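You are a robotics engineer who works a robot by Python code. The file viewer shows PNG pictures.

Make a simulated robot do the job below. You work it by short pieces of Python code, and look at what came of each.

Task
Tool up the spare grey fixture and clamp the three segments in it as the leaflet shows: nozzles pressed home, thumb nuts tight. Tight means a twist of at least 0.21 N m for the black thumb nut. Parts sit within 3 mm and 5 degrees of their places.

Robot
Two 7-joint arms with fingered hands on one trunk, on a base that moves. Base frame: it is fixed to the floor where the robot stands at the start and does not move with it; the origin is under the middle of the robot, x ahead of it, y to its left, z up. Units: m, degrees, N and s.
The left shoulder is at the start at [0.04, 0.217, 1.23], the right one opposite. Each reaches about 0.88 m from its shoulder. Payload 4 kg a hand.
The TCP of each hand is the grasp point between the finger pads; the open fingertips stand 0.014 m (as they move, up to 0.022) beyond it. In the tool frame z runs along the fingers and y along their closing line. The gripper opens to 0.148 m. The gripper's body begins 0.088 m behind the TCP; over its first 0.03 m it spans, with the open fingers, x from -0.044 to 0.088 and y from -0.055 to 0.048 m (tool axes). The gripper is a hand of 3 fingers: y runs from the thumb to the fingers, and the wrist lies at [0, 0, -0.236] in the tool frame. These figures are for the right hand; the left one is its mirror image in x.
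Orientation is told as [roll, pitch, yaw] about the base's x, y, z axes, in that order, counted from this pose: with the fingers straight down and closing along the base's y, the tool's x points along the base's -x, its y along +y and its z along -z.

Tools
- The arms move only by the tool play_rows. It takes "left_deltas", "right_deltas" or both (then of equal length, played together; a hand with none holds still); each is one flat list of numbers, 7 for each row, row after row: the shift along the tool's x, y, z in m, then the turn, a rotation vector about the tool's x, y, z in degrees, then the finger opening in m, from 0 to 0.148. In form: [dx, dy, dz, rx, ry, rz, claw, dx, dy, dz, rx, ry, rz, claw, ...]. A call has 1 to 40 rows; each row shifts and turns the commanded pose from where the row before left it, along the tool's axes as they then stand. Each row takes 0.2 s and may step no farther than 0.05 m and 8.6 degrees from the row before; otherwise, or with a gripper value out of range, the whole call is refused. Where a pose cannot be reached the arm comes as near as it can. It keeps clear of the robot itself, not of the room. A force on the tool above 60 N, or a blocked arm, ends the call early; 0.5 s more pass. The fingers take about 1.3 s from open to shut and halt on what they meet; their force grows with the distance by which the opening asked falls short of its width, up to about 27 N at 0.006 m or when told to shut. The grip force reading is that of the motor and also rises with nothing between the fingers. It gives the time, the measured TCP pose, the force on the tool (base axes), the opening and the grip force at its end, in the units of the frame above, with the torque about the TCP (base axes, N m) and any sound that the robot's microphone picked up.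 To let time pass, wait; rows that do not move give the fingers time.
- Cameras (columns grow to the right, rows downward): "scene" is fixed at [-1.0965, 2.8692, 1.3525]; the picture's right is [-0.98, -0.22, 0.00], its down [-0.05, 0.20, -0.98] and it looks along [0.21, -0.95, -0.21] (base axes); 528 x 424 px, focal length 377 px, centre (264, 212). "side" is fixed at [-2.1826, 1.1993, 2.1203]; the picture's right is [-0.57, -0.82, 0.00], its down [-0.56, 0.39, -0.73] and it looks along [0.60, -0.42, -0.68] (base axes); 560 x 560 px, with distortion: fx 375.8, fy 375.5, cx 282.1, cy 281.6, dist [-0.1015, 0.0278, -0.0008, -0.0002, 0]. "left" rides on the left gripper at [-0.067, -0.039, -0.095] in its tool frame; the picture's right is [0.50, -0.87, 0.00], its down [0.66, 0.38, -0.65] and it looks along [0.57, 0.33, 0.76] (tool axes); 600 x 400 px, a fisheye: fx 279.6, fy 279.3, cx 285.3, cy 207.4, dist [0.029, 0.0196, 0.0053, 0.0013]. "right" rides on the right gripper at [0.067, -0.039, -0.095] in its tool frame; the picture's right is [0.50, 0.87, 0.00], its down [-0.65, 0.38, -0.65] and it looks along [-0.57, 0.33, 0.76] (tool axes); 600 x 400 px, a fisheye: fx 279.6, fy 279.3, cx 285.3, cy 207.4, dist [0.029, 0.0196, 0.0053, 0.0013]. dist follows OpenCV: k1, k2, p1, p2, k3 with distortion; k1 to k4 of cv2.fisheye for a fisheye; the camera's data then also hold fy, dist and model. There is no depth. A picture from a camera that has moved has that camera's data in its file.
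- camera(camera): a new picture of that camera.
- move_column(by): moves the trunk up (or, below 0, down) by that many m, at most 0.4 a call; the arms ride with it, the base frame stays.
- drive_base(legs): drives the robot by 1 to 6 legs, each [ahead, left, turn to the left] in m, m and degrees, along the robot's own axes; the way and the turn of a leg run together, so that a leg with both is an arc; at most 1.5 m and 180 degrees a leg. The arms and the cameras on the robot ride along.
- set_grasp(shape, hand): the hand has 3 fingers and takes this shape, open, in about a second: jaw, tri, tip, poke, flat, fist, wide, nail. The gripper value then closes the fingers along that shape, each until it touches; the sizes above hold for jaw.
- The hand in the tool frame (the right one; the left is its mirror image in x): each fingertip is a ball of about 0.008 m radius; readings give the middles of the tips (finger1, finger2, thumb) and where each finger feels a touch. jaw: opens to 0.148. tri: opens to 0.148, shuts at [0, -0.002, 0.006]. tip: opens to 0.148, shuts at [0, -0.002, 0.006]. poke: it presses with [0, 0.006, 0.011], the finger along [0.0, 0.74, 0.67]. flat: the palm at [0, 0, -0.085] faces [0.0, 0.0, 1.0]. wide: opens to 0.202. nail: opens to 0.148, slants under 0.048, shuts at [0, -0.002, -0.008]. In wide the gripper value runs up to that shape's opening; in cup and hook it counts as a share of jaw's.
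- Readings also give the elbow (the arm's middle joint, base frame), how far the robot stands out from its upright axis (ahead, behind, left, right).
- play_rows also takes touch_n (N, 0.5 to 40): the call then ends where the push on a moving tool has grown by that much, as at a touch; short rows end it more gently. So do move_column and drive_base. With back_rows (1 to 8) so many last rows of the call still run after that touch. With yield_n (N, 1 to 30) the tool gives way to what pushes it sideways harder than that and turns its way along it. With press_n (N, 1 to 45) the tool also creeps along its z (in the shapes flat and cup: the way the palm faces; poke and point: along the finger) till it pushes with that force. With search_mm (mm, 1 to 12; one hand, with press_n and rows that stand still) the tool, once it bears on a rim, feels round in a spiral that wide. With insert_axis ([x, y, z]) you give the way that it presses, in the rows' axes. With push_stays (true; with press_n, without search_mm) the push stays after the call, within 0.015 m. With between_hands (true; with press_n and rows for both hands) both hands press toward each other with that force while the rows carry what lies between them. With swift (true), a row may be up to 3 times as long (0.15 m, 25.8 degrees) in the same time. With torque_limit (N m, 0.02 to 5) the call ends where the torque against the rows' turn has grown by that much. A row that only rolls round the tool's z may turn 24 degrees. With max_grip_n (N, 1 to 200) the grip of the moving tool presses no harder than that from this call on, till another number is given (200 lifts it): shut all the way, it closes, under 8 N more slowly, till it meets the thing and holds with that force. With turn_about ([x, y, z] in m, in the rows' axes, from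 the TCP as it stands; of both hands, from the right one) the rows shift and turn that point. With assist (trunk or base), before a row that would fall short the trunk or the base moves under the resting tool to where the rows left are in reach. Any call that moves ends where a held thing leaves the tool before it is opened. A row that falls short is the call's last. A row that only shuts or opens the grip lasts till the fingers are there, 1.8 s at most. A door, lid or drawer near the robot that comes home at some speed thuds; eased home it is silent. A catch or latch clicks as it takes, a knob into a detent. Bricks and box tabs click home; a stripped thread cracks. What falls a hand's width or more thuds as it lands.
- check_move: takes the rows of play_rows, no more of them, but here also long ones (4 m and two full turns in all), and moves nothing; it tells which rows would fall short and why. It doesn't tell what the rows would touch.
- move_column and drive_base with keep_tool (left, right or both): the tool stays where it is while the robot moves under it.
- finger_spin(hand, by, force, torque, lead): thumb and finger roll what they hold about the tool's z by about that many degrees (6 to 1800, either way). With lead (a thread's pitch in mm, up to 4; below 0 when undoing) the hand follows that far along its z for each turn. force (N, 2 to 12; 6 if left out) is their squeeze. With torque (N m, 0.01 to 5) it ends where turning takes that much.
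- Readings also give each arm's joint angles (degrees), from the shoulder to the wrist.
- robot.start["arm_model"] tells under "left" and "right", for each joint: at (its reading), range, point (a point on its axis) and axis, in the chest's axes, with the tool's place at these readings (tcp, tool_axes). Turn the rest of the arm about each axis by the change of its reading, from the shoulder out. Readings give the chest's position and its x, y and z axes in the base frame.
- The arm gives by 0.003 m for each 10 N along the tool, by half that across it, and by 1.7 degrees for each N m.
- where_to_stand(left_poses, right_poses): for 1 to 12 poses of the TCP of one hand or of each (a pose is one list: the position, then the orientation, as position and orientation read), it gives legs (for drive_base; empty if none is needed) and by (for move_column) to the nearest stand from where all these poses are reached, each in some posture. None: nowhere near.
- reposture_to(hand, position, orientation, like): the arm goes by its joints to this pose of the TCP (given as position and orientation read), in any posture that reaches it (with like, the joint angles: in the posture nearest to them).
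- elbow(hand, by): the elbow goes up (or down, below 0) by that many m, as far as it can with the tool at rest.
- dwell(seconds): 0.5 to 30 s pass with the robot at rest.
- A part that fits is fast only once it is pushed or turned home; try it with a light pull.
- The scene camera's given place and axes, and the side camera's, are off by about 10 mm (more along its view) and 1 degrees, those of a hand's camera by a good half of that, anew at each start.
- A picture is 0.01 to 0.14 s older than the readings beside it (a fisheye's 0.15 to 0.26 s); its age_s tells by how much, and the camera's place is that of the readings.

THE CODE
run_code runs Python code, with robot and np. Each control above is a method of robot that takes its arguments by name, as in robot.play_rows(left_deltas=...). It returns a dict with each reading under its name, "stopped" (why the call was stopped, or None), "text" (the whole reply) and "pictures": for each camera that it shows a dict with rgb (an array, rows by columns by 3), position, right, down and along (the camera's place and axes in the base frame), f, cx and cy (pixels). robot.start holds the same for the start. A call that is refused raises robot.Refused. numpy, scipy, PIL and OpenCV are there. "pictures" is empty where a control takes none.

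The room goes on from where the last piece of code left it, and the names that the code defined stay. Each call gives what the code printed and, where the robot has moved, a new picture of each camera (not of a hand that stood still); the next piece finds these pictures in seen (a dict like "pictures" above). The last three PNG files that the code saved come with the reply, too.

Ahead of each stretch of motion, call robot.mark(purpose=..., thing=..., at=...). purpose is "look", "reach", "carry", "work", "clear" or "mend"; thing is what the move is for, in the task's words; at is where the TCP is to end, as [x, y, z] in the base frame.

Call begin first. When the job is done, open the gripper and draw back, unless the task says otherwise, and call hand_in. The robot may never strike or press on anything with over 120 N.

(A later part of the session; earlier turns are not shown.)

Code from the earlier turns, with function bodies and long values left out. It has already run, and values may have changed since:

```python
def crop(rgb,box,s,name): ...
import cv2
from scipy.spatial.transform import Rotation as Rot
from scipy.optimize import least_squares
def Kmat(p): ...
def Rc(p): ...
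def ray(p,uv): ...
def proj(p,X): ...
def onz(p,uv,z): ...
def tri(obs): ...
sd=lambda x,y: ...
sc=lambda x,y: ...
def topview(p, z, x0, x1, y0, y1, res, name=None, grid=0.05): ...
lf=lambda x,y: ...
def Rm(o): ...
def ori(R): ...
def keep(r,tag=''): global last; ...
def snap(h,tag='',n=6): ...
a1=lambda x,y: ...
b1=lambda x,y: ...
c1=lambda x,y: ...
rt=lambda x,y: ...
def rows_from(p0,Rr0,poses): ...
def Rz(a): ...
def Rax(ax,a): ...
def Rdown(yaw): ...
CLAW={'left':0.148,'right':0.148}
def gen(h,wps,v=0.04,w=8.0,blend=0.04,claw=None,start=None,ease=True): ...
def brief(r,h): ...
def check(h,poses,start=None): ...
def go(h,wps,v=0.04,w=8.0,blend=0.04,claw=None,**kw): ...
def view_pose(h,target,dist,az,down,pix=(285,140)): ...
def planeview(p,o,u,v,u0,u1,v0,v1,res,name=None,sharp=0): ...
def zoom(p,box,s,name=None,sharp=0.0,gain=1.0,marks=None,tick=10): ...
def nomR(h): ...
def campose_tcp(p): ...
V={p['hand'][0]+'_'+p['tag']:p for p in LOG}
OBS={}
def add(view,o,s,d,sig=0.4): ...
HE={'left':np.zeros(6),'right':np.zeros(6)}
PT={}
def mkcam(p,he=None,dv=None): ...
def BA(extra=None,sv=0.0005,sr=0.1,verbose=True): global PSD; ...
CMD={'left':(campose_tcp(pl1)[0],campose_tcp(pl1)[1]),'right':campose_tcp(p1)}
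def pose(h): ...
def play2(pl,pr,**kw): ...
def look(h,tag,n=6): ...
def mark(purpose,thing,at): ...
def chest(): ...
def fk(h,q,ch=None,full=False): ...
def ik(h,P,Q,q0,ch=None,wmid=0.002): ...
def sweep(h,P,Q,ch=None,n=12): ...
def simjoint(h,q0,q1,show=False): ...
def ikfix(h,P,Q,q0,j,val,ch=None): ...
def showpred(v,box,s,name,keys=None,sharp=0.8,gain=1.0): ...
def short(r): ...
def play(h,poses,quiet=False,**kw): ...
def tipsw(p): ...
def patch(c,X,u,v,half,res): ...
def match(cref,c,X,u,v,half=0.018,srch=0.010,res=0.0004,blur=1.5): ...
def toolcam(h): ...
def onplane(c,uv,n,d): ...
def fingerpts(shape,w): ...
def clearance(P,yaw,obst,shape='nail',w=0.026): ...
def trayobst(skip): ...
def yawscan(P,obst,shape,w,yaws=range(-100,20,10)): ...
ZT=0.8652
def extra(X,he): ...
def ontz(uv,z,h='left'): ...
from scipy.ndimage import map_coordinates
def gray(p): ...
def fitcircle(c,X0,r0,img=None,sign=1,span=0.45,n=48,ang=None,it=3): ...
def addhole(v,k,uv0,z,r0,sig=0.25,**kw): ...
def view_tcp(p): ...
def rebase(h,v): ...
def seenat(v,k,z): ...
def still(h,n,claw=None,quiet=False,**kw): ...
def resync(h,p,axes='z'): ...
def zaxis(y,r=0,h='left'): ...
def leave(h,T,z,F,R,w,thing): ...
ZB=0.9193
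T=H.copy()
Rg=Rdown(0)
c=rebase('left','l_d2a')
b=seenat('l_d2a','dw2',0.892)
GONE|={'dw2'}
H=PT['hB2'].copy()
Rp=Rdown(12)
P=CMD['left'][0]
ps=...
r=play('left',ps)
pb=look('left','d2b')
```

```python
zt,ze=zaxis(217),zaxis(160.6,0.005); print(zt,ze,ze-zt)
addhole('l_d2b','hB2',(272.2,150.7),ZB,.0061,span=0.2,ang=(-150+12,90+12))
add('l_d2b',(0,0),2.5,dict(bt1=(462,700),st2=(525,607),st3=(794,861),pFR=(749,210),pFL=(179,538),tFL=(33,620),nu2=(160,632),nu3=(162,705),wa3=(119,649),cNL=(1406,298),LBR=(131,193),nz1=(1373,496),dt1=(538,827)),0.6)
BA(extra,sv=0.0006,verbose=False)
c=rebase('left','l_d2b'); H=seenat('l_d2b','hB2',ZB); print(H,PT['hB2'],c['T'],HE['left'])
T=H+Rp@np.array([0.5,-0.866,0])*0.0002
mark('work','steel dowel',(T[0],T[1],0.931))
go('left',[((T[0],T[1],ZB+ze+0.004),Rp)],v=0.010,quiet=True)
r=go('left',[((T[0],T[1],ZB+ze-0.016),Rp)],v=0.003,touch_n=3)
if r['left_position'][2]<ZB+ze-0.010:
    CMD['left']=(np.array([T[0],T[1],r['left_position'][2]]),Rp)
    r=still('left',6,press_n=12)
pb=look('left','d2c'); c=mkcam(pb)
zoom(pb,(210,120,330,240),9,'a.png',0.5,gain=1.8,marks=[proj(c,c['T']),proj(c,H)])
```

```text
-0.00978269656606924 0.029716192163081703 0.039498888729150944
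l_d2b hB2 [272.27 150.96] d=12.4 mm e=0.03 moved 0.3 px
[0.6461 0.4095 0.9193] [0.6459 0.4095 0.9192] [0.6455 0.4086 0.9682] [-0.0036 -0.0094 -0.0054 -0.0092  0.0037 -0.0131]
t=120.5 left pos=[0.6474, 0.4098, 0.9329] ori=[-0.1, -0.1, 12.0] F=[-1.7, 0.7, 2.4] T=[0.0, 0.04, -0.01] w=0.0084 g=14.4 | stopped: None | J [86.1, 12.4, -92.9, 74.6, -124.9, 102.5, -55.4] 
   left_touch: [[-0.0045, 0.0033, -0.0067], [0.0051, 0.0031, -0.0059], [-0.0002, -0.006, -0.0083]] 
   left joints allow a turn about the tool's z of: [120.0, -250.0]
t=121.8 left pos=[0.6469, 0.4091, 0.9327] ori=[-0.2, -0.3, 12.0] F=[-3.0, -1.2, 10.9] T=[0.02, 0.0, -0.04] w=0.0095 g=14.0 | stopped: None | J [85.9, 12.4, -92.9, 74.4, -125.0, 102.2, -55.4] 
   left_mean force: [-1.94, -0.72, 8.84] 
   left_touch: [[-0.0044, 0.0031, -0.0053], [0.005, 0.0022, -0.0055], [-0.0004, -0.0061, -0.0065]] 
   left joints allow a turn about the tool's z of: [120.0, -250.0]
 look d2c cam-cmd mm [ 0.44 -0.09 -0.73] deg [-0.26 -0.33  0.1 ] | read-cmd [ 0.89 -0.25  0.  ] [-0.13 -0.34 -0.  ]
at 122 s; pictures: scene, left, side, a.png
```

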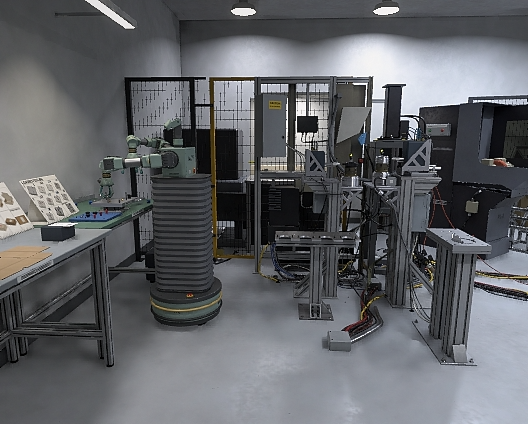

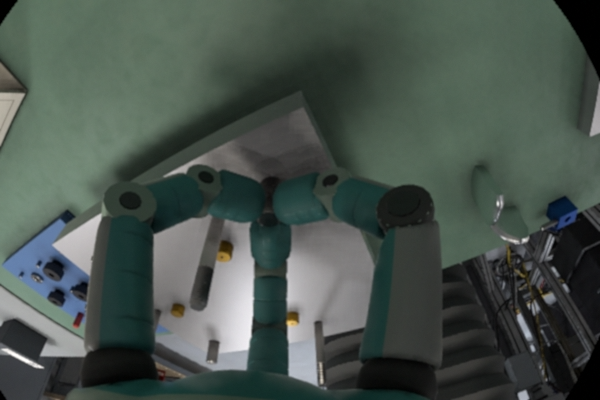

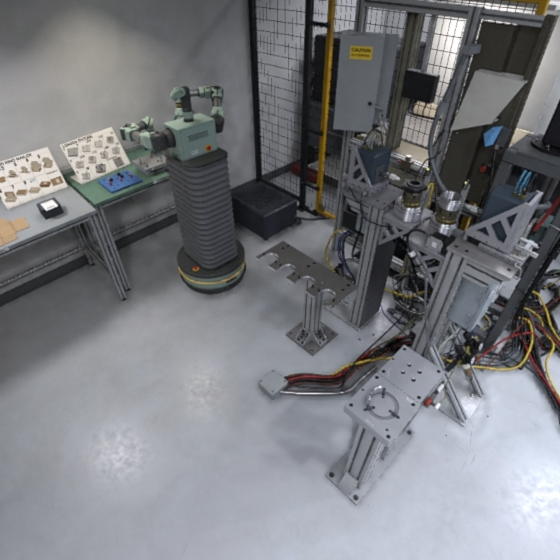

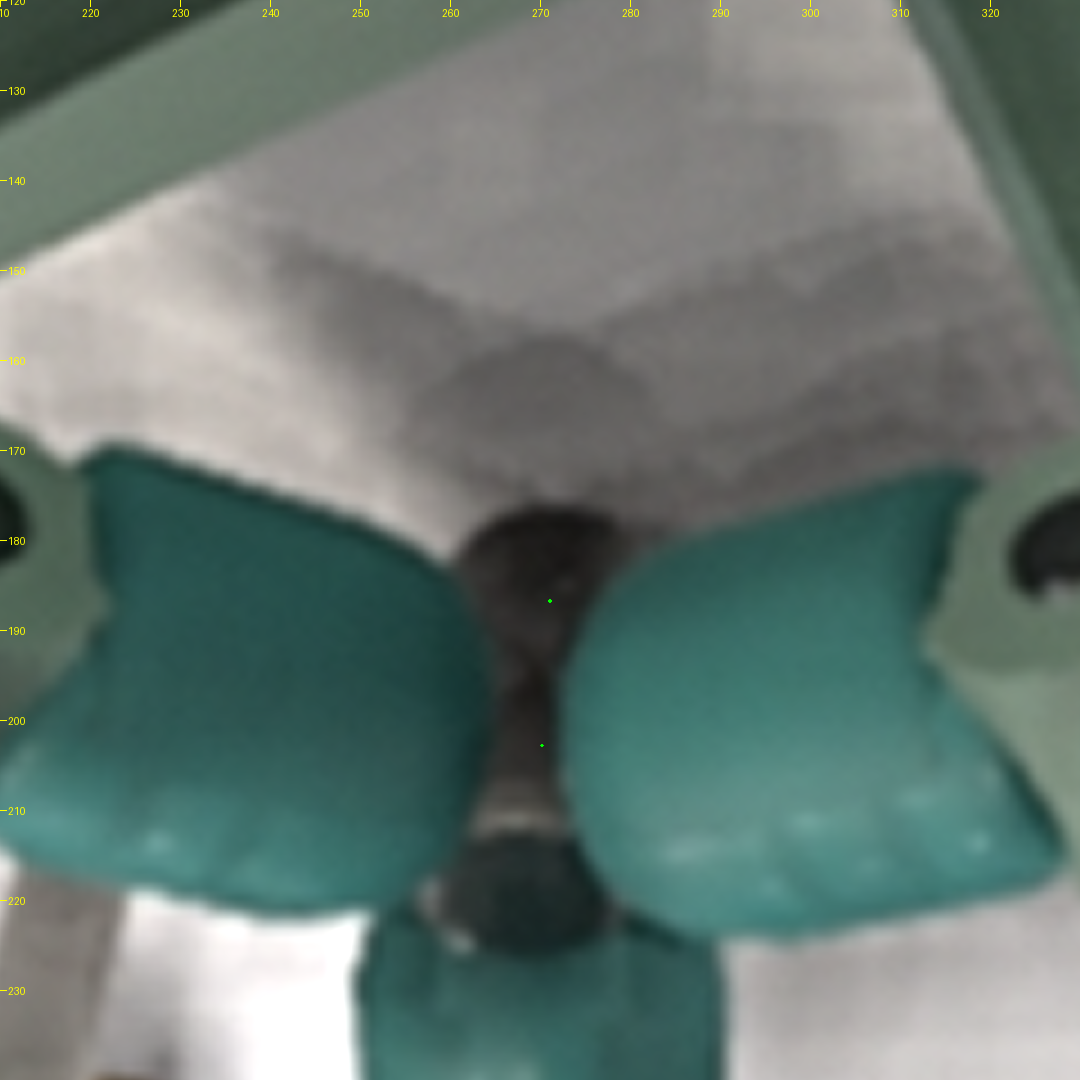

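```python
TL=T.copy()
showpred('r_start',(135,145,275,270),9,'a.png',gain=1.2)
showpred('r_stand1',(0,0,100,150),8,'b.png',gain=1.5)
for k in('sA','sB','sC','sD','cNL','cFL','nz1','nz2','nz3','dt1','st1','st2','st3','hS1','hS2','hS3','hB1','hB2'): print(k,PT.get(k),np.round(PSD[k]*1000,1) if k in PSD else '')
print(HE['right'])
```

```text
sA [0.6463 0.1153 0.8664] [1.1 0.9 1.8]
sB [0.7654 0.136  0.866 ] [1.7 0.9 2. ]
sC [0.7875 0.0607 0.8648] [2.3 1.5 2.3]
sD [ 0.6698 -0.033   0.8649] [1.8 1.5 2.8]
cNL [0.5863 0.1315 0.8661] [0.8 0.8 1.1]
cFL [0.7828 0.1617 0.8664] [2.  0.9 2.2]
nz1 [0.4828 0.1202 0.8733] [1.  1.  1.1]
nz2 [0.9126 0.2817 0.8595] [9.4 3.8 7.6]
nz3 [0.9469 0.3886 0.8749] [3.3 1.7 2.6]
dt1 None 
st1 [0.5429 0.5597 0.978 ] [0.3 0.4 0.5]
st2 [0.6376 0.4431 0.9782] [0.5 0.5 0.7]
st3 [0.4898 0.4196 0.9777] [0.5 0.4 0.6]
hS1 [0.548  0.5311 0.9195] [0.3 0.4 0.6]
hS2 [0.611  0.4533 0.9192] [0.4 0.4 0.6]
hS3 [0.5123 0.4377 0.9194] [0.4 0.3 0.5]
hB1 [0.468  0.5386 0.9193] [0.4 0.3 0.5]
hB2 [0.6459 0.4095 0.9192] [0.4 0.4 0.6]
[ 0.0006  0.0014 -0.0043 -0.0003 -0.0046 -0.0087]
at 122 s; pictures: a.png, b.png
```

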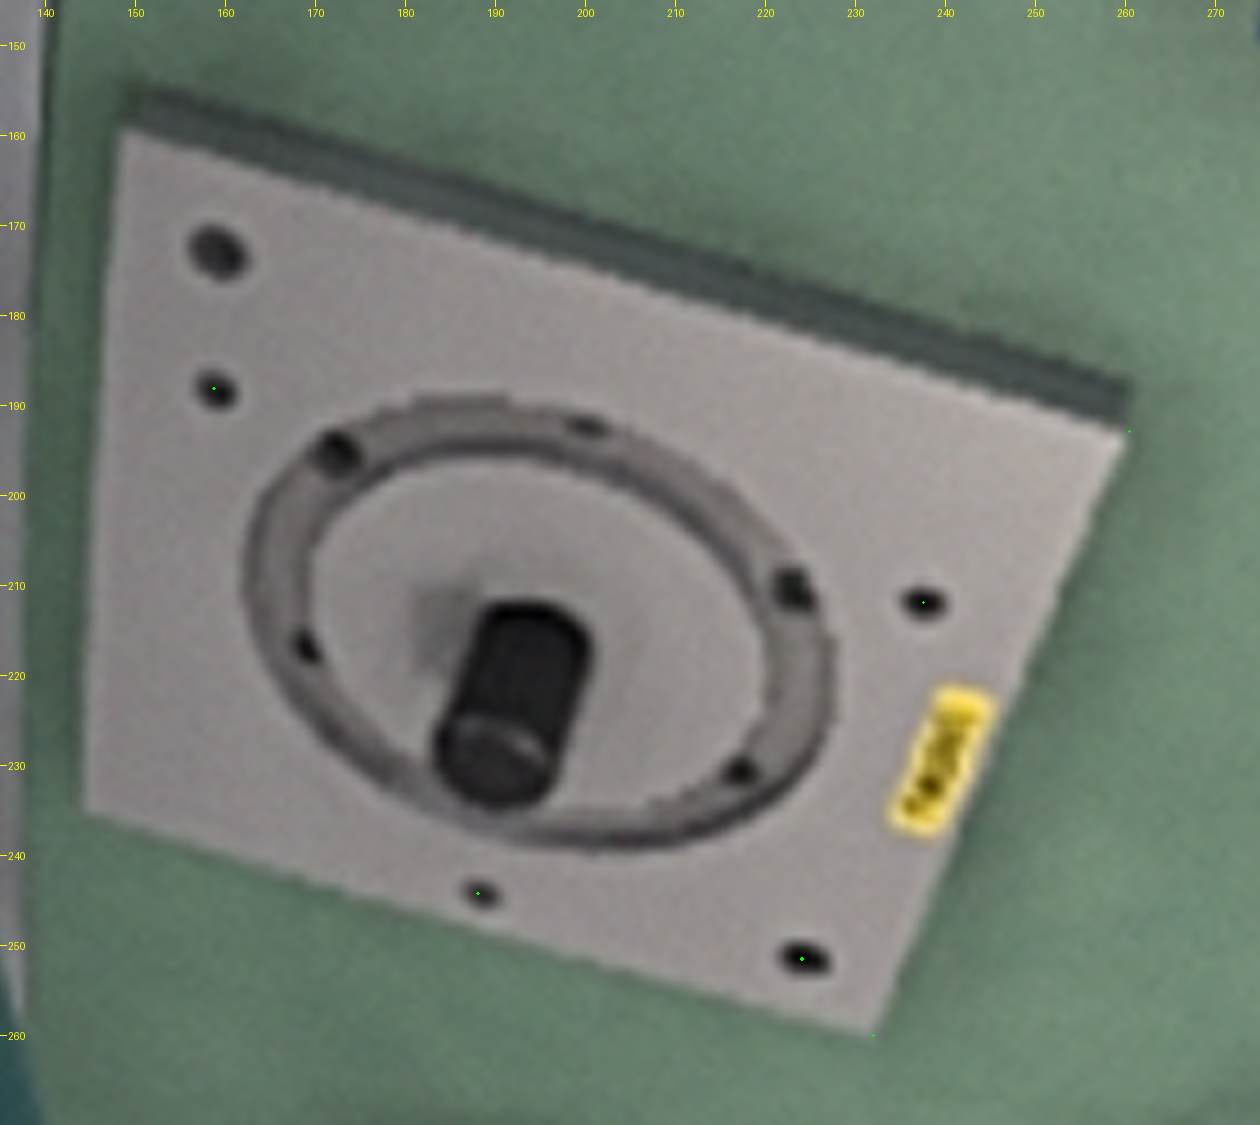

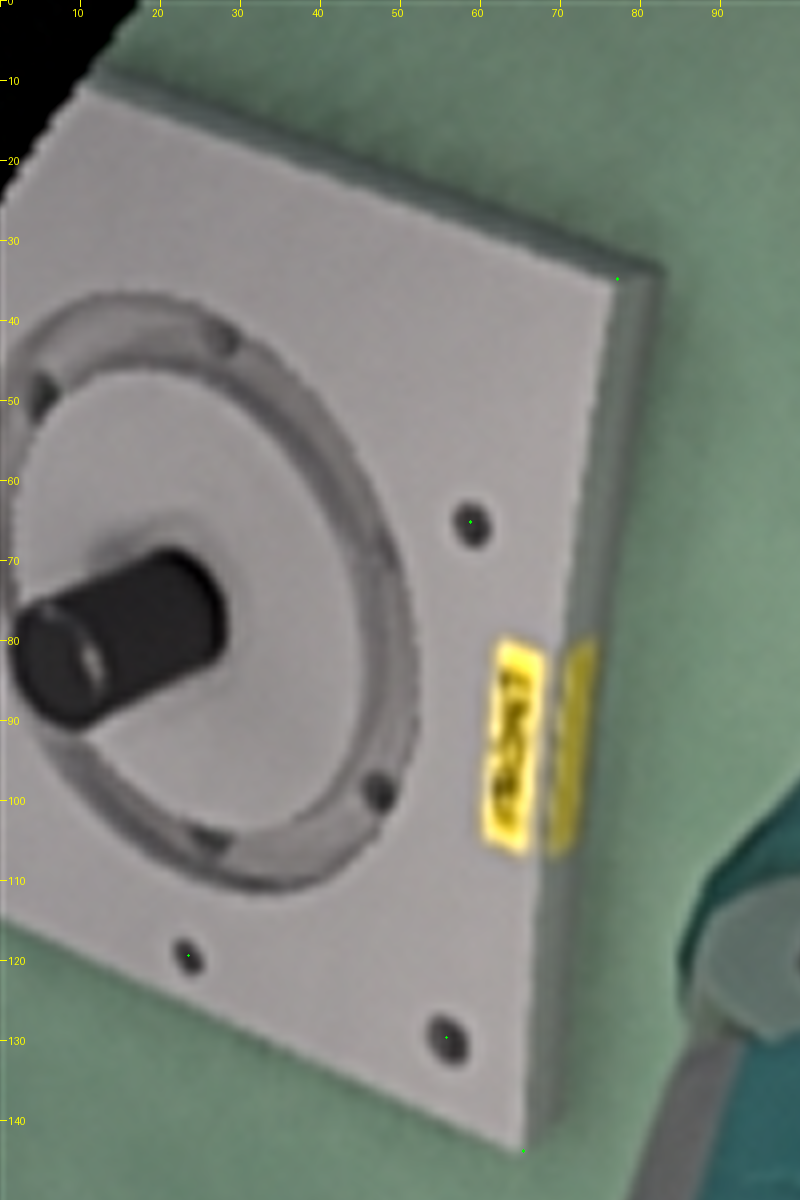

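```python
OBS[('r_start','kn')]=(np.array([189.8,230.6]),0.7); OBS[('r_stand1','kn')]=(np.array([6.5,83.5]),0.8)
print(tri([(mkcam(V[v]),OBS[(v,'kn')][0]) for v in('r_start','r_stand1')]))
KN=(PT['sA']+PT['sC']+PT['sD'])/3; print(KN)
CMD['right']=(mkcam(V['r_park'])['T'].copy(),Rdown(14.5))
leave('left',TL,0.9327,11,Rp,0.024,'steel dowel')
pl=gen('left',[((TL[0],TL[1],1.005),Rp,0.024),((0.52,0.62,1.03),Rdown(70)),((0.49,0.72,1.03),Rdown(120))],v=0.04,blend=[0.02,0.05],claw=0.024)
pr=gen('right',[((KN[0],KN[1],1.04),Rdown(20),0.09),((KN[0],KN[1],0.975),Rdown(20),0.06)],v=0.02,blend=0.04)
check('left',pl); check('right',pr)
def play2(pl,pr,**kw):
    n=max(len(pl),len(pr)); pl=pl+[pl[-1]]*(n-len(pl)); pr=pr+[pr[-1]]*(n-len(pr))
    a=rows_from(*CMD['left'],pl); b=rows_from(*CMD['right'],pr)
    for i in range(0,len(a),280):
        r=keep(robot.play_rows(left_deltas=a[i:i+280],right_deltas=b[i:i+280],**kw))
        if r['stopped'] or short(r): break
    for h,ps in(('left',pl),('right',pr)):
        CLAW[h]=ps[-1][2]; CMD[h]=(ps[-1][0],ps[-1][1])
        if r['stopped'] or short(r): CMD[h]=(np.array(r[h+'_position']),Rm(r[h+'_orientation']))
        brief(r,h)
    if short(r): raise RuntimeError('fell short')
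    return r
mark('reach','spare grey fixture plate',(KN[0],KN[1],0.89))
r=play2(pl,pr); print(r['right_fingertips'])
pb=look('right','k1'); pw=look('left','wait1'); resync('left',pw)
showpred('r_k1',(0,0,600,400),2.5,'a.png',gain=1.2)
```

```text
(array([0.7004, 0.0484, 0.9034]), [0.2, 0.2])
[0.7012 0.0477 0.8654]
every row is in reach
left fingertips at the last pose, as now bent (base frame): [[0.474, 0.729, 1.039], [0.49, 0.701, 1.039], [0.506, 0.729, 1.039]]
every row is in reach
right fingertips at the last pose, as now bent (base frame): [[0.619, 0.063, 0.971], [0.753, 0.112, 0.971], [0.728, -0.028, 0.971]]
t=127.4 left pos=[0.4917, 0.7203, 1.0296] ori=[0.0, 0.1, 120.2] F=[-1.0, 0.3, 0.5] T=[-0.04, 0.03, 0.01] w=0.0245 g=0.0 | stopped: None | J [88.3, 63.8, -79.6, 107.8, -130.1, 121.9, 24.3] 
   left joints allow a turn about the tool's z of: [200.0, -170.0] 
   right joints allow a turn about the tool's z of: [110.0, -250.0]
t=127.4 right pos=[0.7017, 0.0499, 0.9769] ori=[0.3, -0.1, 20.0] F=[-0.6, -0.5, 0.4] T=[-0.02, 0.01, 0.02] w=0.0602 g=0.1 | stopped: None | J [97.3, 45.8, -104.7, 80.0, -112.9, 97.4, 81.4] 
   left joints allow a turn about the tool's z of: [200.0, -170.0] 
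   right joints allow a turn about the tool's z of: [110.0, -250.0]
[[0.033, 0.0193, 0.0065], [-0.0331, 0.0188, 0.0053], [-0.0001, -0.0379, 0.0067]]
 look k1 cam-cmd mm [0.22 1.16 0.67] deg [ 0.19 -0.08  0.03] | read-cmd [0.51 2.25 1.9 ] [0.32 0.01 0.  ]
 look wait1 cam-cmd mm [ 1.03  0.5  -0.28] deg [-0.17  0.07  0.1 ] | read-cmd [ 1.7  0.3 -0.4] [-0.09 -0.05  0.2 ]
at 127 s; pictures: scene, right, left, side, a.png
```

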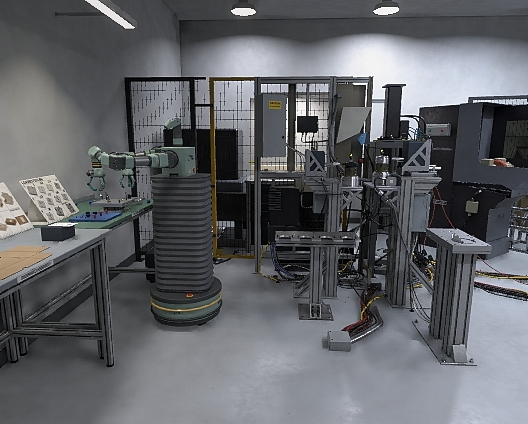

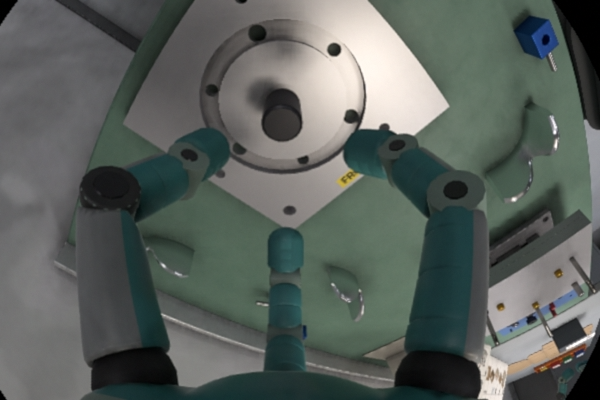

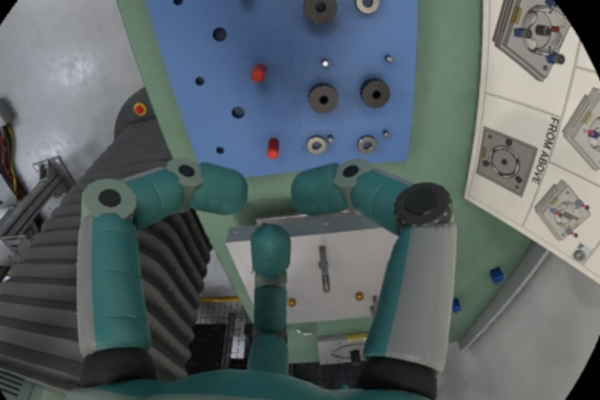

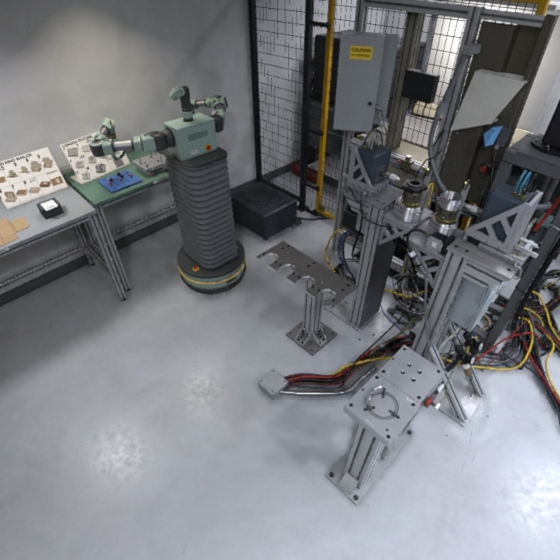

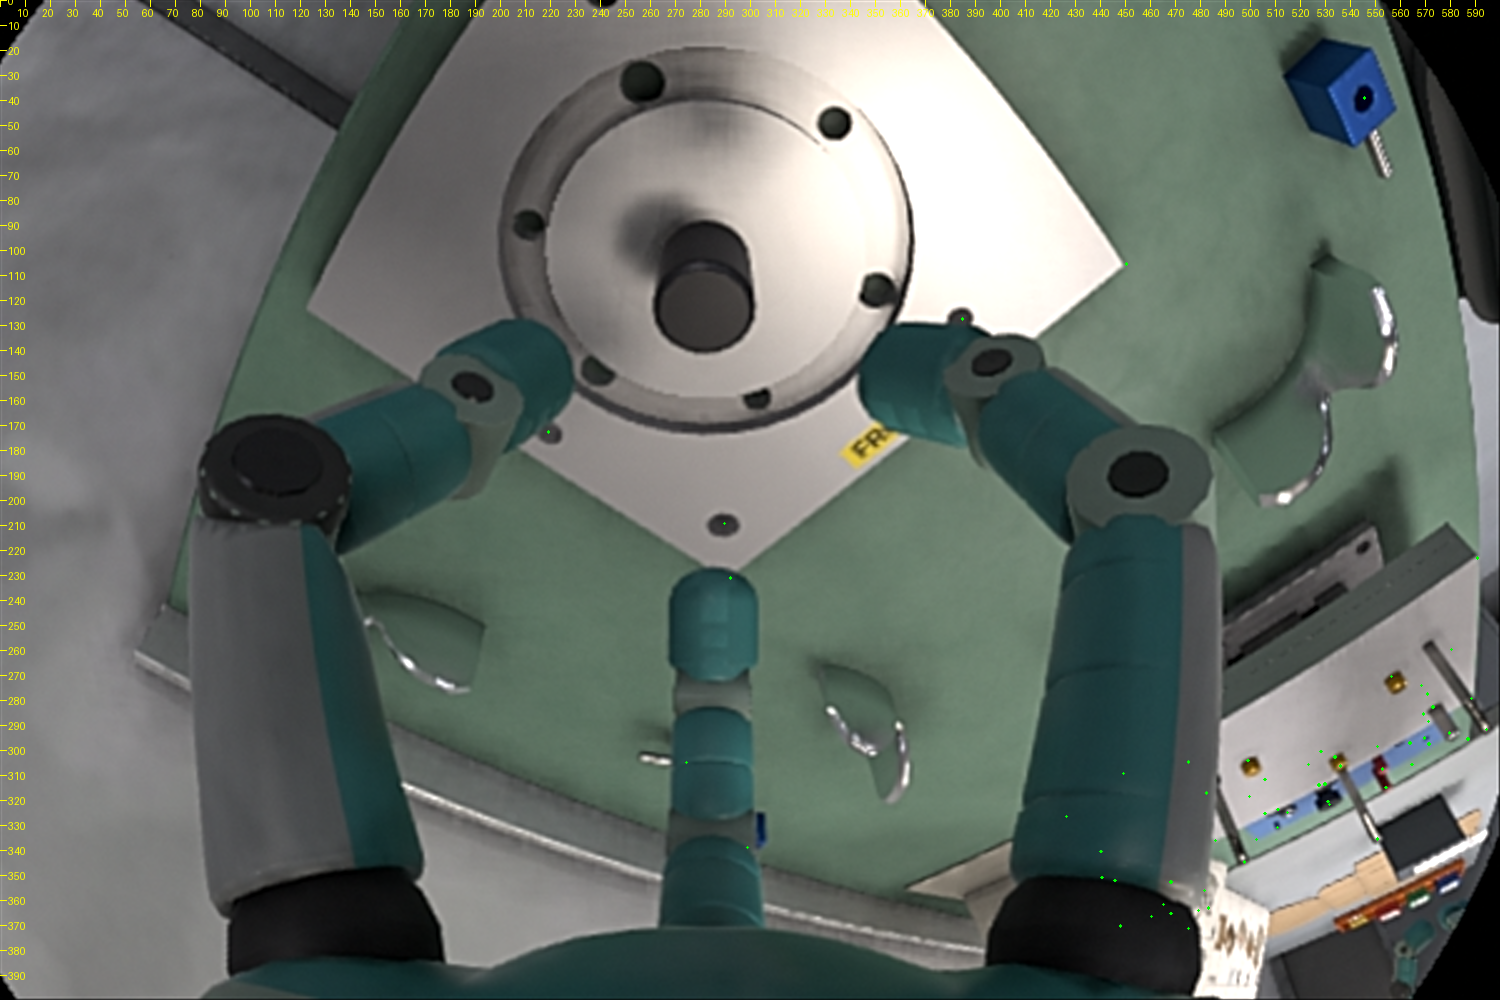

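```python
add('r_k1',(0,0),2.5,dict(kn=(704,312),cNL=(1125,266),cFR=(305,309),nz1=(1363,98),bt2=(1252,768),bt3=(1397,684),pNR=(1478,555),st3=(1486,729),st1=(1377,836),st2=(1243,859)),0.6)
OBS[('r_start','cFR')]=(np.array([135+83/9,145+810/9]),0.6); OBS[('r_park','cFR')]=(np.array([60+15/3.5,385/3.5]),0.6)
ZP=0.8655
addhole('r_k1','sB',(289.5,210),ZP,0.0063,span=0.4)
add('r_k1',(0,0),2.5,dict(sA=(961,319),sC=(549,434)),0.6)
showpred('l_wait1',(130,0,430,340),4,'a.png')
BA(extra,sv=0.0006,verbose=False)
c=mkcam(V['r_k1']); print(HE['right'],c['T'])
for k in('kn','sA','sB','sC','sD','cNL','cFL','cFR','nz1'): print(k,PT.get(k),np.round(PSD[k]*1000,1))
topview(c,0.8655,0.58,0.83,-0.08,0.18,0.0002,'b.png',0.02)
for v in('r_k1','r_park'):
    c=mkcam(V[v])
    for k,r0 in(('sA',0.005),('sD',0.005),('sB',0.0063)):
        try: print(v,k,fitcircle(c,np.r_[PT[k][:2],ZP],r0,span=0.5))
        except Exception as e: pass
```

```text
r_k1 sB [289.18 210.04] d=12.5 mm e=0.12 moved 0.3 px
[ 0.0008  0.0013 -0.0041 -0.001  -0.0052 -0.0086] [0.7012 0.0485 0.9758]
kn [0.7016 0.0482 0.9028] [1.  0.9 1.6]
sA [0.6464 0.1152 0.8663] [0.8 0.8 1.2]
sB [0.7659 0.1362 0.8662] [0.9 0.8 1.2]
sC [0.7872 0.0611 0.8654] [1.4 0.9 1.6]
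sD [ 0.6699 -0.033   0.8648] [1.8 1.4 2.8]
cNL [0.5866 0.1316 0.8662] [0.7 0.7 0.9]
cFL [0.7829 0.1618 0.8665] [1.9 0.9 2.2]
cFR [ 0.8169 -0.0355  0.8634] [2.8 1.2 3.2]
nz1 [0.4829 0.1202 0.8733] [0.8 0.8 1. ]
r_k1 sA (array([0.6468, 0.1156, 0.8655]), np.float64(0.004586811889065284), np.float64(8.210069337612604e-05))
r_k1 sB (array([0.7663, 0.1367, 0.8655]), np.float64(0.006234186390446489), np.float64(0.00011453549423858371))
r_park sA (array([0.6467, 0.1154, 0.8655]), np.float64(0.004549263949511413), np.float64(7.749415851144675e-05))
r_park sD (array([ 0.6696, -0.0328,  0.8655]), np.float64(0.004527396448528231), np.float64(9.101396241541085e-05))
r_park sB (array([0.7659, 0.1364, 0.8655]), np.float64(0.006112981637717257), np.float64(8.934752745674337e-05))
at 127 s; pictures: a.png, b.png
```

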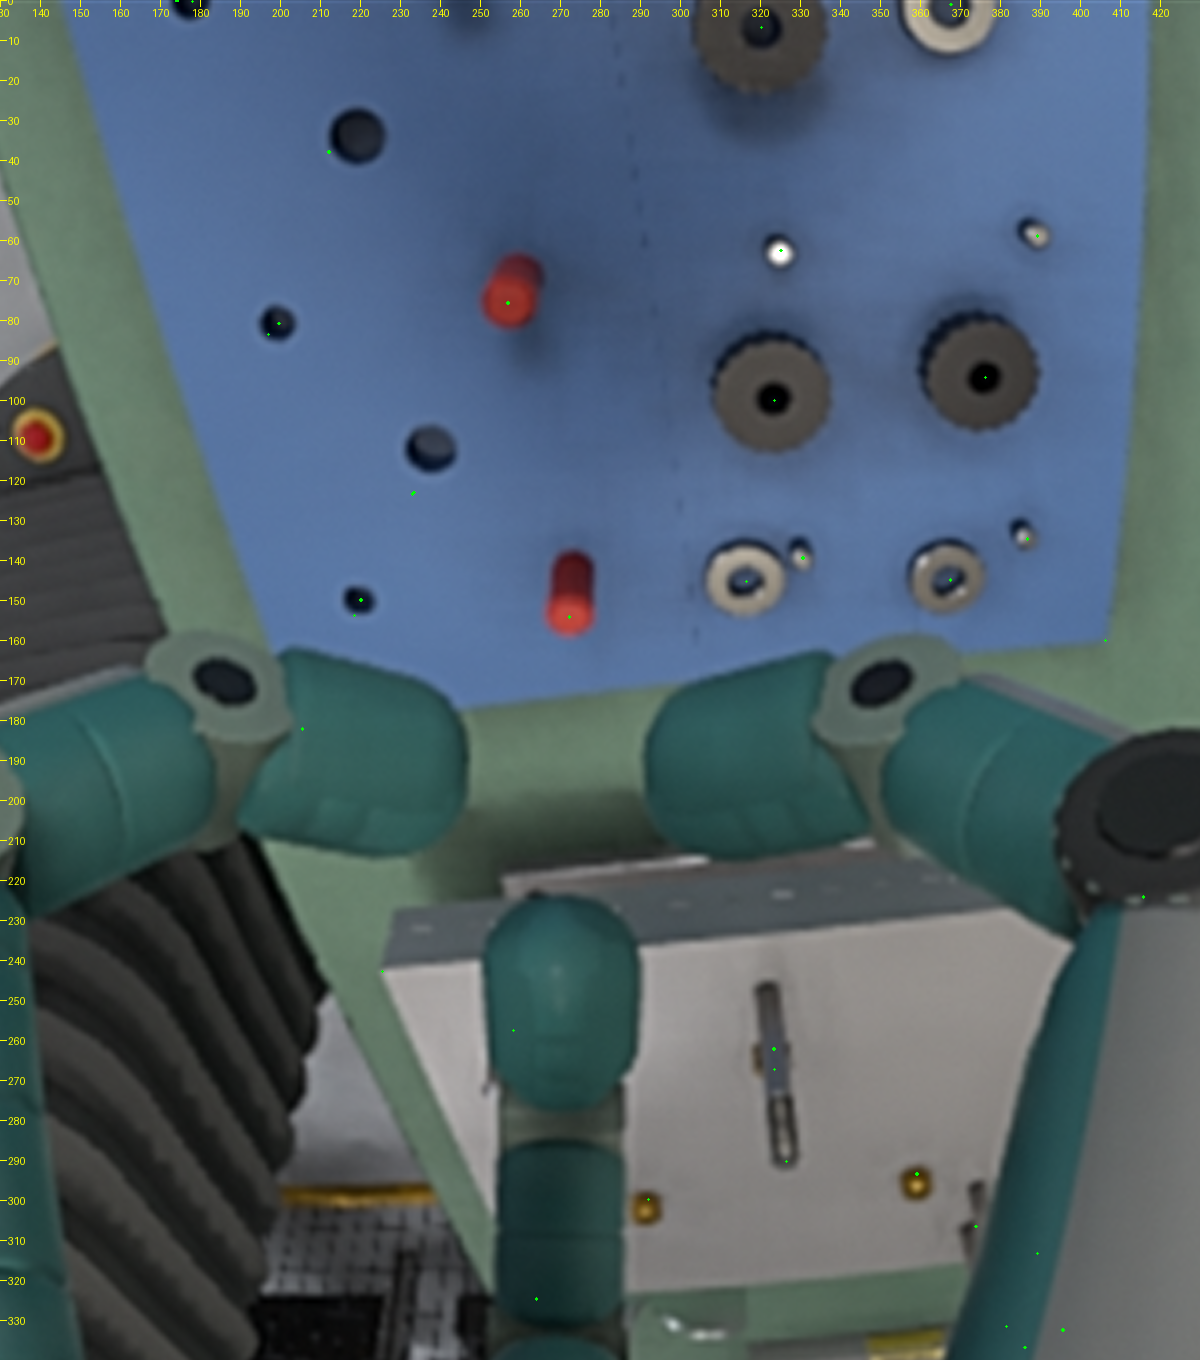

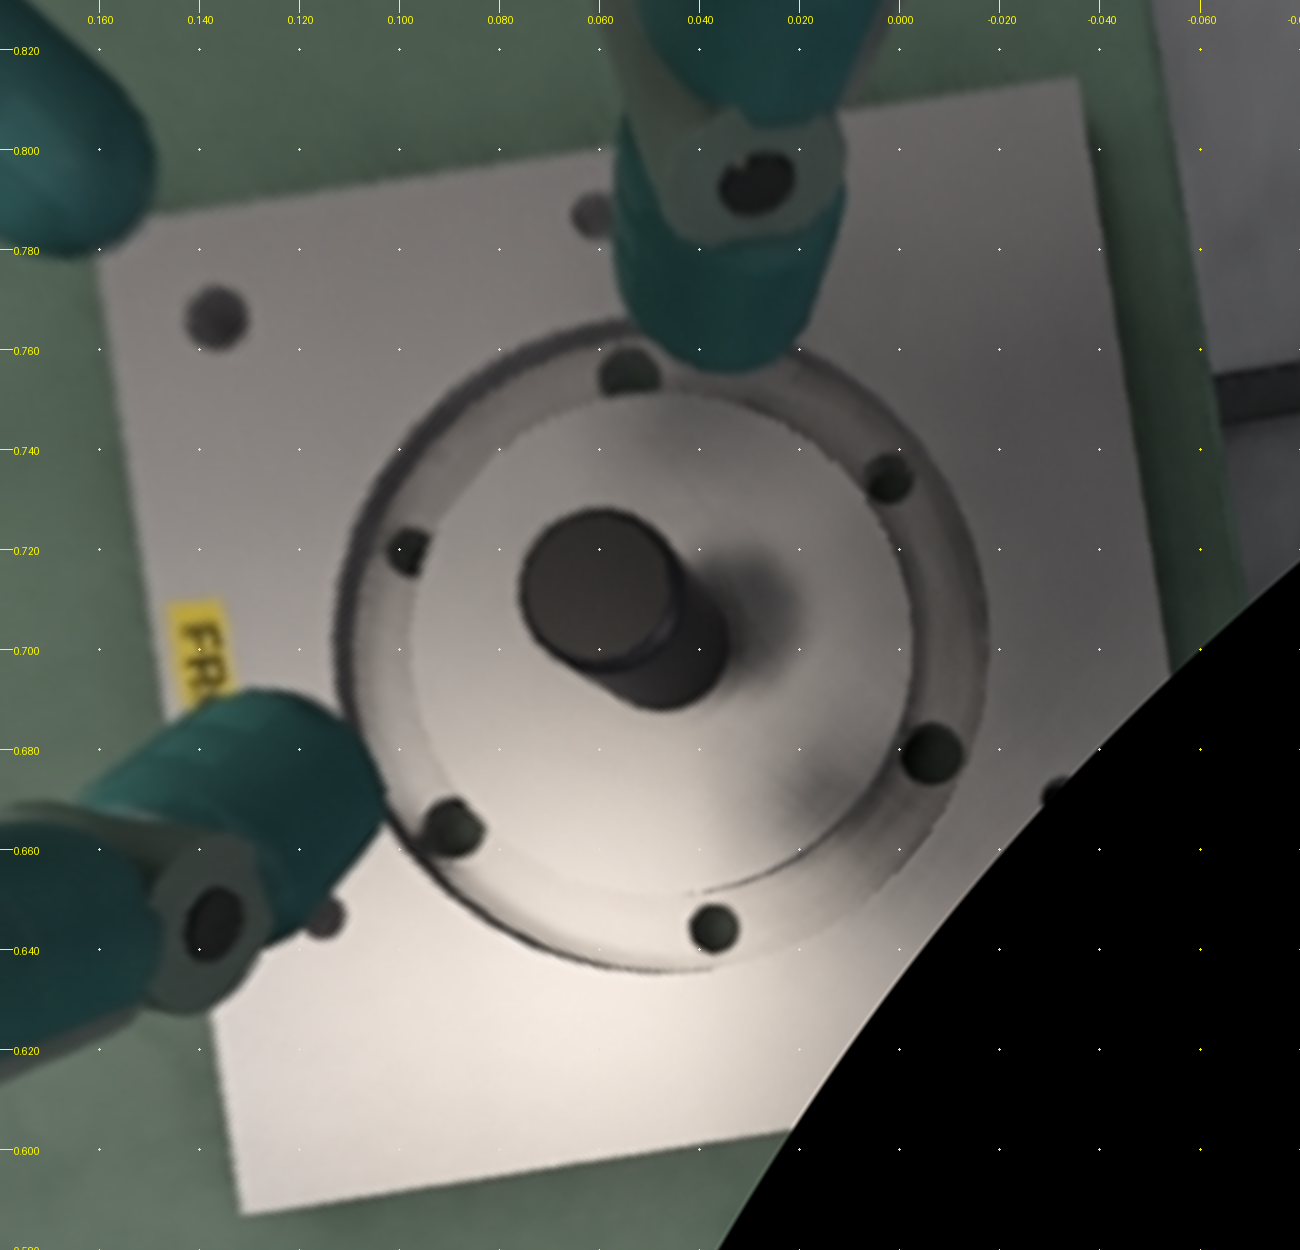

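```python
add('l_wait1',(130,0),4,dict(nu1=(774,398),nu2=(985,377),wa1=(745,580),wa2=(948,579),rd1=(569,615),rd2=(507,302),pg4=(780,253),pg5=(1037,236),pg1=(802,558),pg2=(1026,538),tFR=(1108,639),pNL=(380,969),st1=(785,1160),bt2=(917,1187),bt3=(646,1211),nu3=(762,27)),0.45)
for k,uv in(('th1',(219.7,150)),('th2',(199.3,80.8))): addhole('l_wait1',k,uv,ZT,0.0045)
c=mkcam(V['r_k1'])
Xo,ro,e=fitcircle(c,np.r_[KN[:2],ZP],0.0655,sign=0,span=0.04,ang=(20,190)); print('outer',Xo,ro,e)
Xi,ri,e=fitcircle(c,np.r_[KN[:2],ZP],0.050,sign=0,span=0.05,ang=(200,330)); print('inner',Xi,ri,e)
Xk,rk,e=fitcircle(c,PT['kn'],0.0125,sign=1,span=0.3,ang=(-30,130)); print('knob',Xk,rk,e)
c=rebase('right','r_k1'); K=np.array([0.7012,0.0480,0.895]); Rk=Rdown(20)
r=go('right',[(K,Rk,0.045)],v=0.025)
r=still('right',1,claw=0.0,max_grip_n=200); print(r['right_fingertips'])
pk=look('right','k2')
mark('carry','spare grey fixture plate',(0.557,0.474,0.965))
r=play('right',[(K+[0,0,dz],Rk,0.0) for dz in(0.003,0.007,0.012,0.018,0.025,0.03,0.03,0.03)]); print(r['right_fingertips'])
pk=look('right','k3')
```

```text
l_wait1 th1 [219.63 150.02] d=8.3 mm e=0.09 moved 0.1 px
l_wait1 th2 [199.34  80.75] d=8.6 mm e=0.08 moved 0.1 px
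outer [0.7011 0.0474 0.8655] 0.0660080854154747 0.0005167253296910349
inner [0.7014 0.0475 0.8655] 0.04980216842748172 0.00011773833116029422
knob [0.701  0.0473 0.9028] 0.01359905634425346 4.217846125336108e-05
t=128.9 right pos=[0.6998, 0.0478, 0.8962] ori=[0.2, -0.1, 19.9] F=[0.1, -0.3, -0.3] T=[0.0, 0.0, 0.0] w=0.0451 g=0.0 | stopped: None | J [87.7, 44.9, -103.5, 77.7, -114.3, 88.7, 84.7] 
   right joints allow a turn about the tool's z of: [90.0, -260.0]
t=131.6 right pos=[0.7009, 0.0492, 0.8959] ori=[0.1, -0.1, 20.0] F=[-0.6, 0.4, 0.2] T=[0.03, -0.02, 0.0] w=0.0261 g=22.7 | stopped: None | J [87.7, 44.9, -103.5, 77.7, -114.3, 88.6, 84.8] 
   right_mean force: [-0.13, -0.18, 0.1] 
   right_touch: [[0.0105, 0.0053, 0.0049], [-0.0112, 0.0057, 0.005], [0.0009, -0.0177, 0.005]] 
   right joints allow a turn about the tool's z of: [90.0, -260.0]
[[0.0138, 0.0084, 0.0057], [-0.015, 0.0084, 0.0051], [0.0, -0.0225, 0.005]]
 look k2 cam-cmd mm [-1.31  0.54 -0.47] deg [ 0.29  0.09 -0.01] | read-cmd [-0.3  1.2  0.9] [ 0.13 -0.06  0.  ]
t=134.0 right pos=[0.7014, 0.0477, 0.9267] ori=[0.0, 0.1, 20.0] F=[0.4, 0.0, -18.0] T=[0.07, 0.06, -0.01] w=0.0253 g=27.2 | stopped: None | J [91.4, 45.6, -103.9, 79.6, -114.4, 92.3, 84.0] 
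   right_mean force: [-0.52, 0.03, -17.88] 
   right_touch: [[0.0104, 0.006, 0.0041], [-0.0113, 0.0059, 0.0043], [-0.0008, -0.0175, 0.0052]] 
   right joints allow a turn about the tool's z of: [90.0, -250.0]
[[0.0116, 0.008, 0.004], [-0.0136, 0.0081, 0.0043], [-0.0003, -0.0199, 0.0044]]
 look k3 cam-cmd mm [-0.13 -1.04 -0.48] deg [-0.03  0.05  0.06] | read-cmd [ 0.2 -0.3  1.7] [-0.03  0.09  0.  ]
at 134 s; pictures: scene, right, side
```

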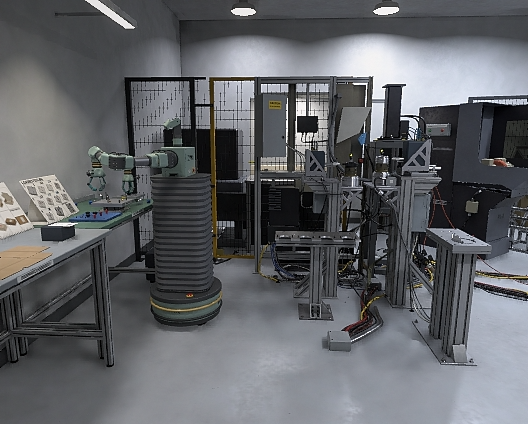

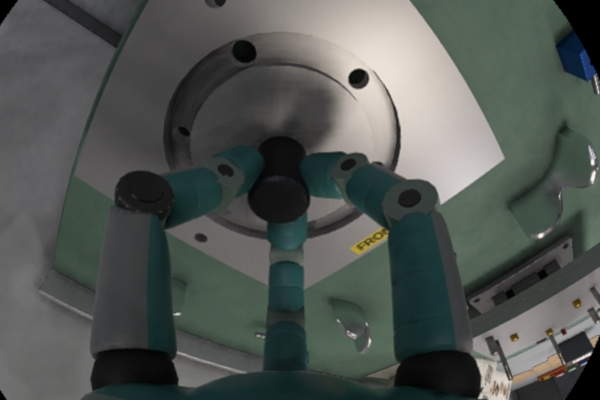

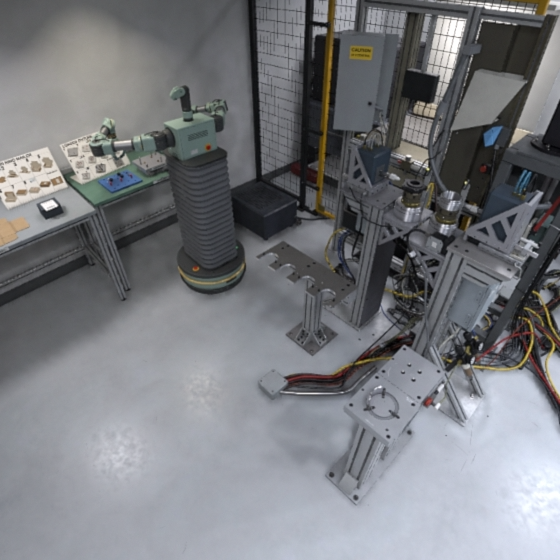

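```python
# plate frame: origin at top centre, x = away from FRONT, y = left
def circ(cx,cy,z,r,n=24,a0=0,a1=360):
    a=np.radians(np.linspace(a0,a1,n,endpoint=False)); 
    return np.c_[cx+r*np.cos(a),cy+r*np.sin(a),np.full(n,z)],np.c_[-np.sin(a),np.cos(a),np.zeros(n)]
def seg(p,q,n=20):
    p=np.array(p,float); q=np.array(q,float); t=np.linspace(0.04,0.96,n)[:,None]
    return p+t*(q-p),np.tile((q-p)/np.linalg.norm(q-p),(n,1))
pol=lambda r,a:(r*np.cos(np.radians(a)),r*np.sin(np.radians(a)))
def platemodel(gd=0.008,rs=0.087,rg=0.058,dw=0.078):
    E=[seg((-.1,-.1,0),(.1,-.1,0)),seg((.1,-.1,0),(.1,.1,0)),seg((.1,.1,0),(-.1,.1,0)),seg((-.1,.1,0),(-.1,-.1,0))]
    E+=[circ(0,0,0,0.066,48),circ(0,0,0,0.050,48)]
    for a in(90,210,330): E+=[circ(*pol(rs,a),0,0.0046,10),circ(*pol(rg,a),-gd,0.0063,12)]
    for a in(30,150,270): E+=[circ(*pol(rg,a),-gd,0.0051,12)]
    E+=[circ(-dw,dw,0,0.0063,12),circ(dw,-dw,0,0.0063,12)]
    return np.concatenate([e[0] for e in E]),np.concatenate([e[1] for e in E])
def handmask(p,dil=3):
    s=p['f32']; r,g,b=s[...,0],s[...,1],s[...,2]
    m=((g-r)>0.25*g)&((b-r)>0.3*b)&(np.abs(g-b)<0.22*np.maximum(g,b)+3)
    return cv2.dilate(m.astype(np.uint8),np.ones((2*dil+1,2*dil+1)))>0
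def edgefit(cams,model,P,R,free=(0,1,2,3,4,5),srch=(8,5,3,2,2),masks=None,minE=2.0,prior=None):
    X,Tn=model; P=np.array(P,float); R=R.copy(); free=list(free)
    imgs=[cv2.GaussianBlur(np.log(c['f32']+12)*40,(0,0),0.6) for c in cams]
    for s in srch:
        data=[]
        for ci,(c,img) in enumerate(zip(cams,imgs)):
            W=X@R.T+P; uv=proj(c,W); t=proj(c,W+1e-4*Tn@R.T)-uv; t/=np.linalg.norm(t,axis=1)[:,None]; nn=np.c_[-t[:,1],t[:,0]]
            ok=(uv[:,0]>2)&(uv[:,0]<597)&(uv[:,1]>2)&(uv[:,1]<397)
            if masks is not None and masks[ci] is not None:
                ii=np.clip(np.round(uv).astype(int),0,[599,399]); ok&=~masks[ci][ii[:,1],ii[:,0]]
            d=np.arange(-s-1,s+1.01,0.25); Q=uv[:,None,:]+d[None,:,None]*nn[:,None,:]
            v=np.stack([map_coordinates(img[...,k],[Q[...,1],Q[...,0]],order=1,mode='nearest') for k in range(3)],-1)
            g=np.linalg.norm(v[:,4:]-v[:,:-4],axis=-1); dd=d[2:-2]; g=cv2.GaussianBlur(g,(5,1),1.0)
            gw=g*np.exp(-0.5*(dd/(s*1.0))**2); i=np.clip(gw.argmax(1),1,len(dd)-2); a=np.arange(len(i))
            den=g[a,i-1]-2*g[a,i]+g[a,i+1]; off=np.where(den<-1e-6,0.5*(g[a,i-1]-g[a,i+1])/np.minimum(den,-1e-6),0); off=np.clip(off,-2,2)
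            ok&=(g[a,i]>minE)&(i>1)&(i<len(dd)-2)
            data.append((c,X[ok],(uv+(dd[i]+off*0.25)[:,None]*nn)[ok],nn[ok]))
        def f(y):
            x=np.zeros(6); x[free]=y; Rr=Rot.from_rotvec(x[3:]).as_matrix()@R
            return np.concatenate([((proj(c,Xo@Rr.T+P+x[:3])-q)*n_).sum(1) for c,Xo,q,n_ in data])
        so=least_squares(f,np.zeros(len(free)),x_scale=1e-3,loss='cauchy',f_scale=max(0.35,s/6))
        x=np.zeros(6); x[free]=so.x; R=Rot.from_rotvec(x[3:]).as_matrix()@R; P=P+x[:3]
    e=np.abs(so.fun); return P,R,(int((e<0.6).sum()),len(e),float(np.round(np.median(e),2)))
def eul(R): return np.round(Rot.from_matrix(R).as_euler('xyz',degrees=True),2)
PP0=np.array([0.7012,0.0475,ZP]); RP0=Rz(9.1-90.35)
for gd in(0.007,0.008,0.009):
    c=mkcam(V['r_k1']); P_,R_,q=edgefit([c],platemodel(gd),PP0,RP0,masks=[handmask(c)],srch=(3,2,2)); print(gd,P_,eul(R_),q)
PM=platemodel(0.008)
for v,dz in(('r_k2',0),('r_k3',0.03)):
    c=mkcam(V[v]); P_,R_,q=edgefit([c],PM,PP0+[0,0,dz],RP0,masks=[handmask(c)]); print(v,P_,eul(R_),q,'in tool',c['RT'].T@(P_-c['T']))
zoom(V['r_k3'],(50,0,550,320),3,'a.png',0.5,gain=1.3,marks=proj(c,PM[0]@R_.T+P_))
```

```text
0.007 [0.7013 0.0478 0.8653] [ -0.21   0.33 -81.17] (178, 224, 0.28)
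0.008 [0.7013 0.0479 0.8654] [ -0.3    0.2  -81.15] (188, 226, 0.22)
0.009 [0.7014 0.0479 0.8656] [ -0.35   0.17 -81.13] (187, 225, 0.22)
r_k2 [0.7021 0.0487 0.8652] [ -0.16   0.11 -81.08] (140, 177, 0.3) in tool [-0.0013 -0.0004  0.03  ]
r_k3 [0.7023 0.0476 0.8941] [ -0.7    0.47 -81.29] (121, 168, 0.25) in tool [-0.0011 -0.0004  0.0312]
at 134 s; pictures: a.png
```

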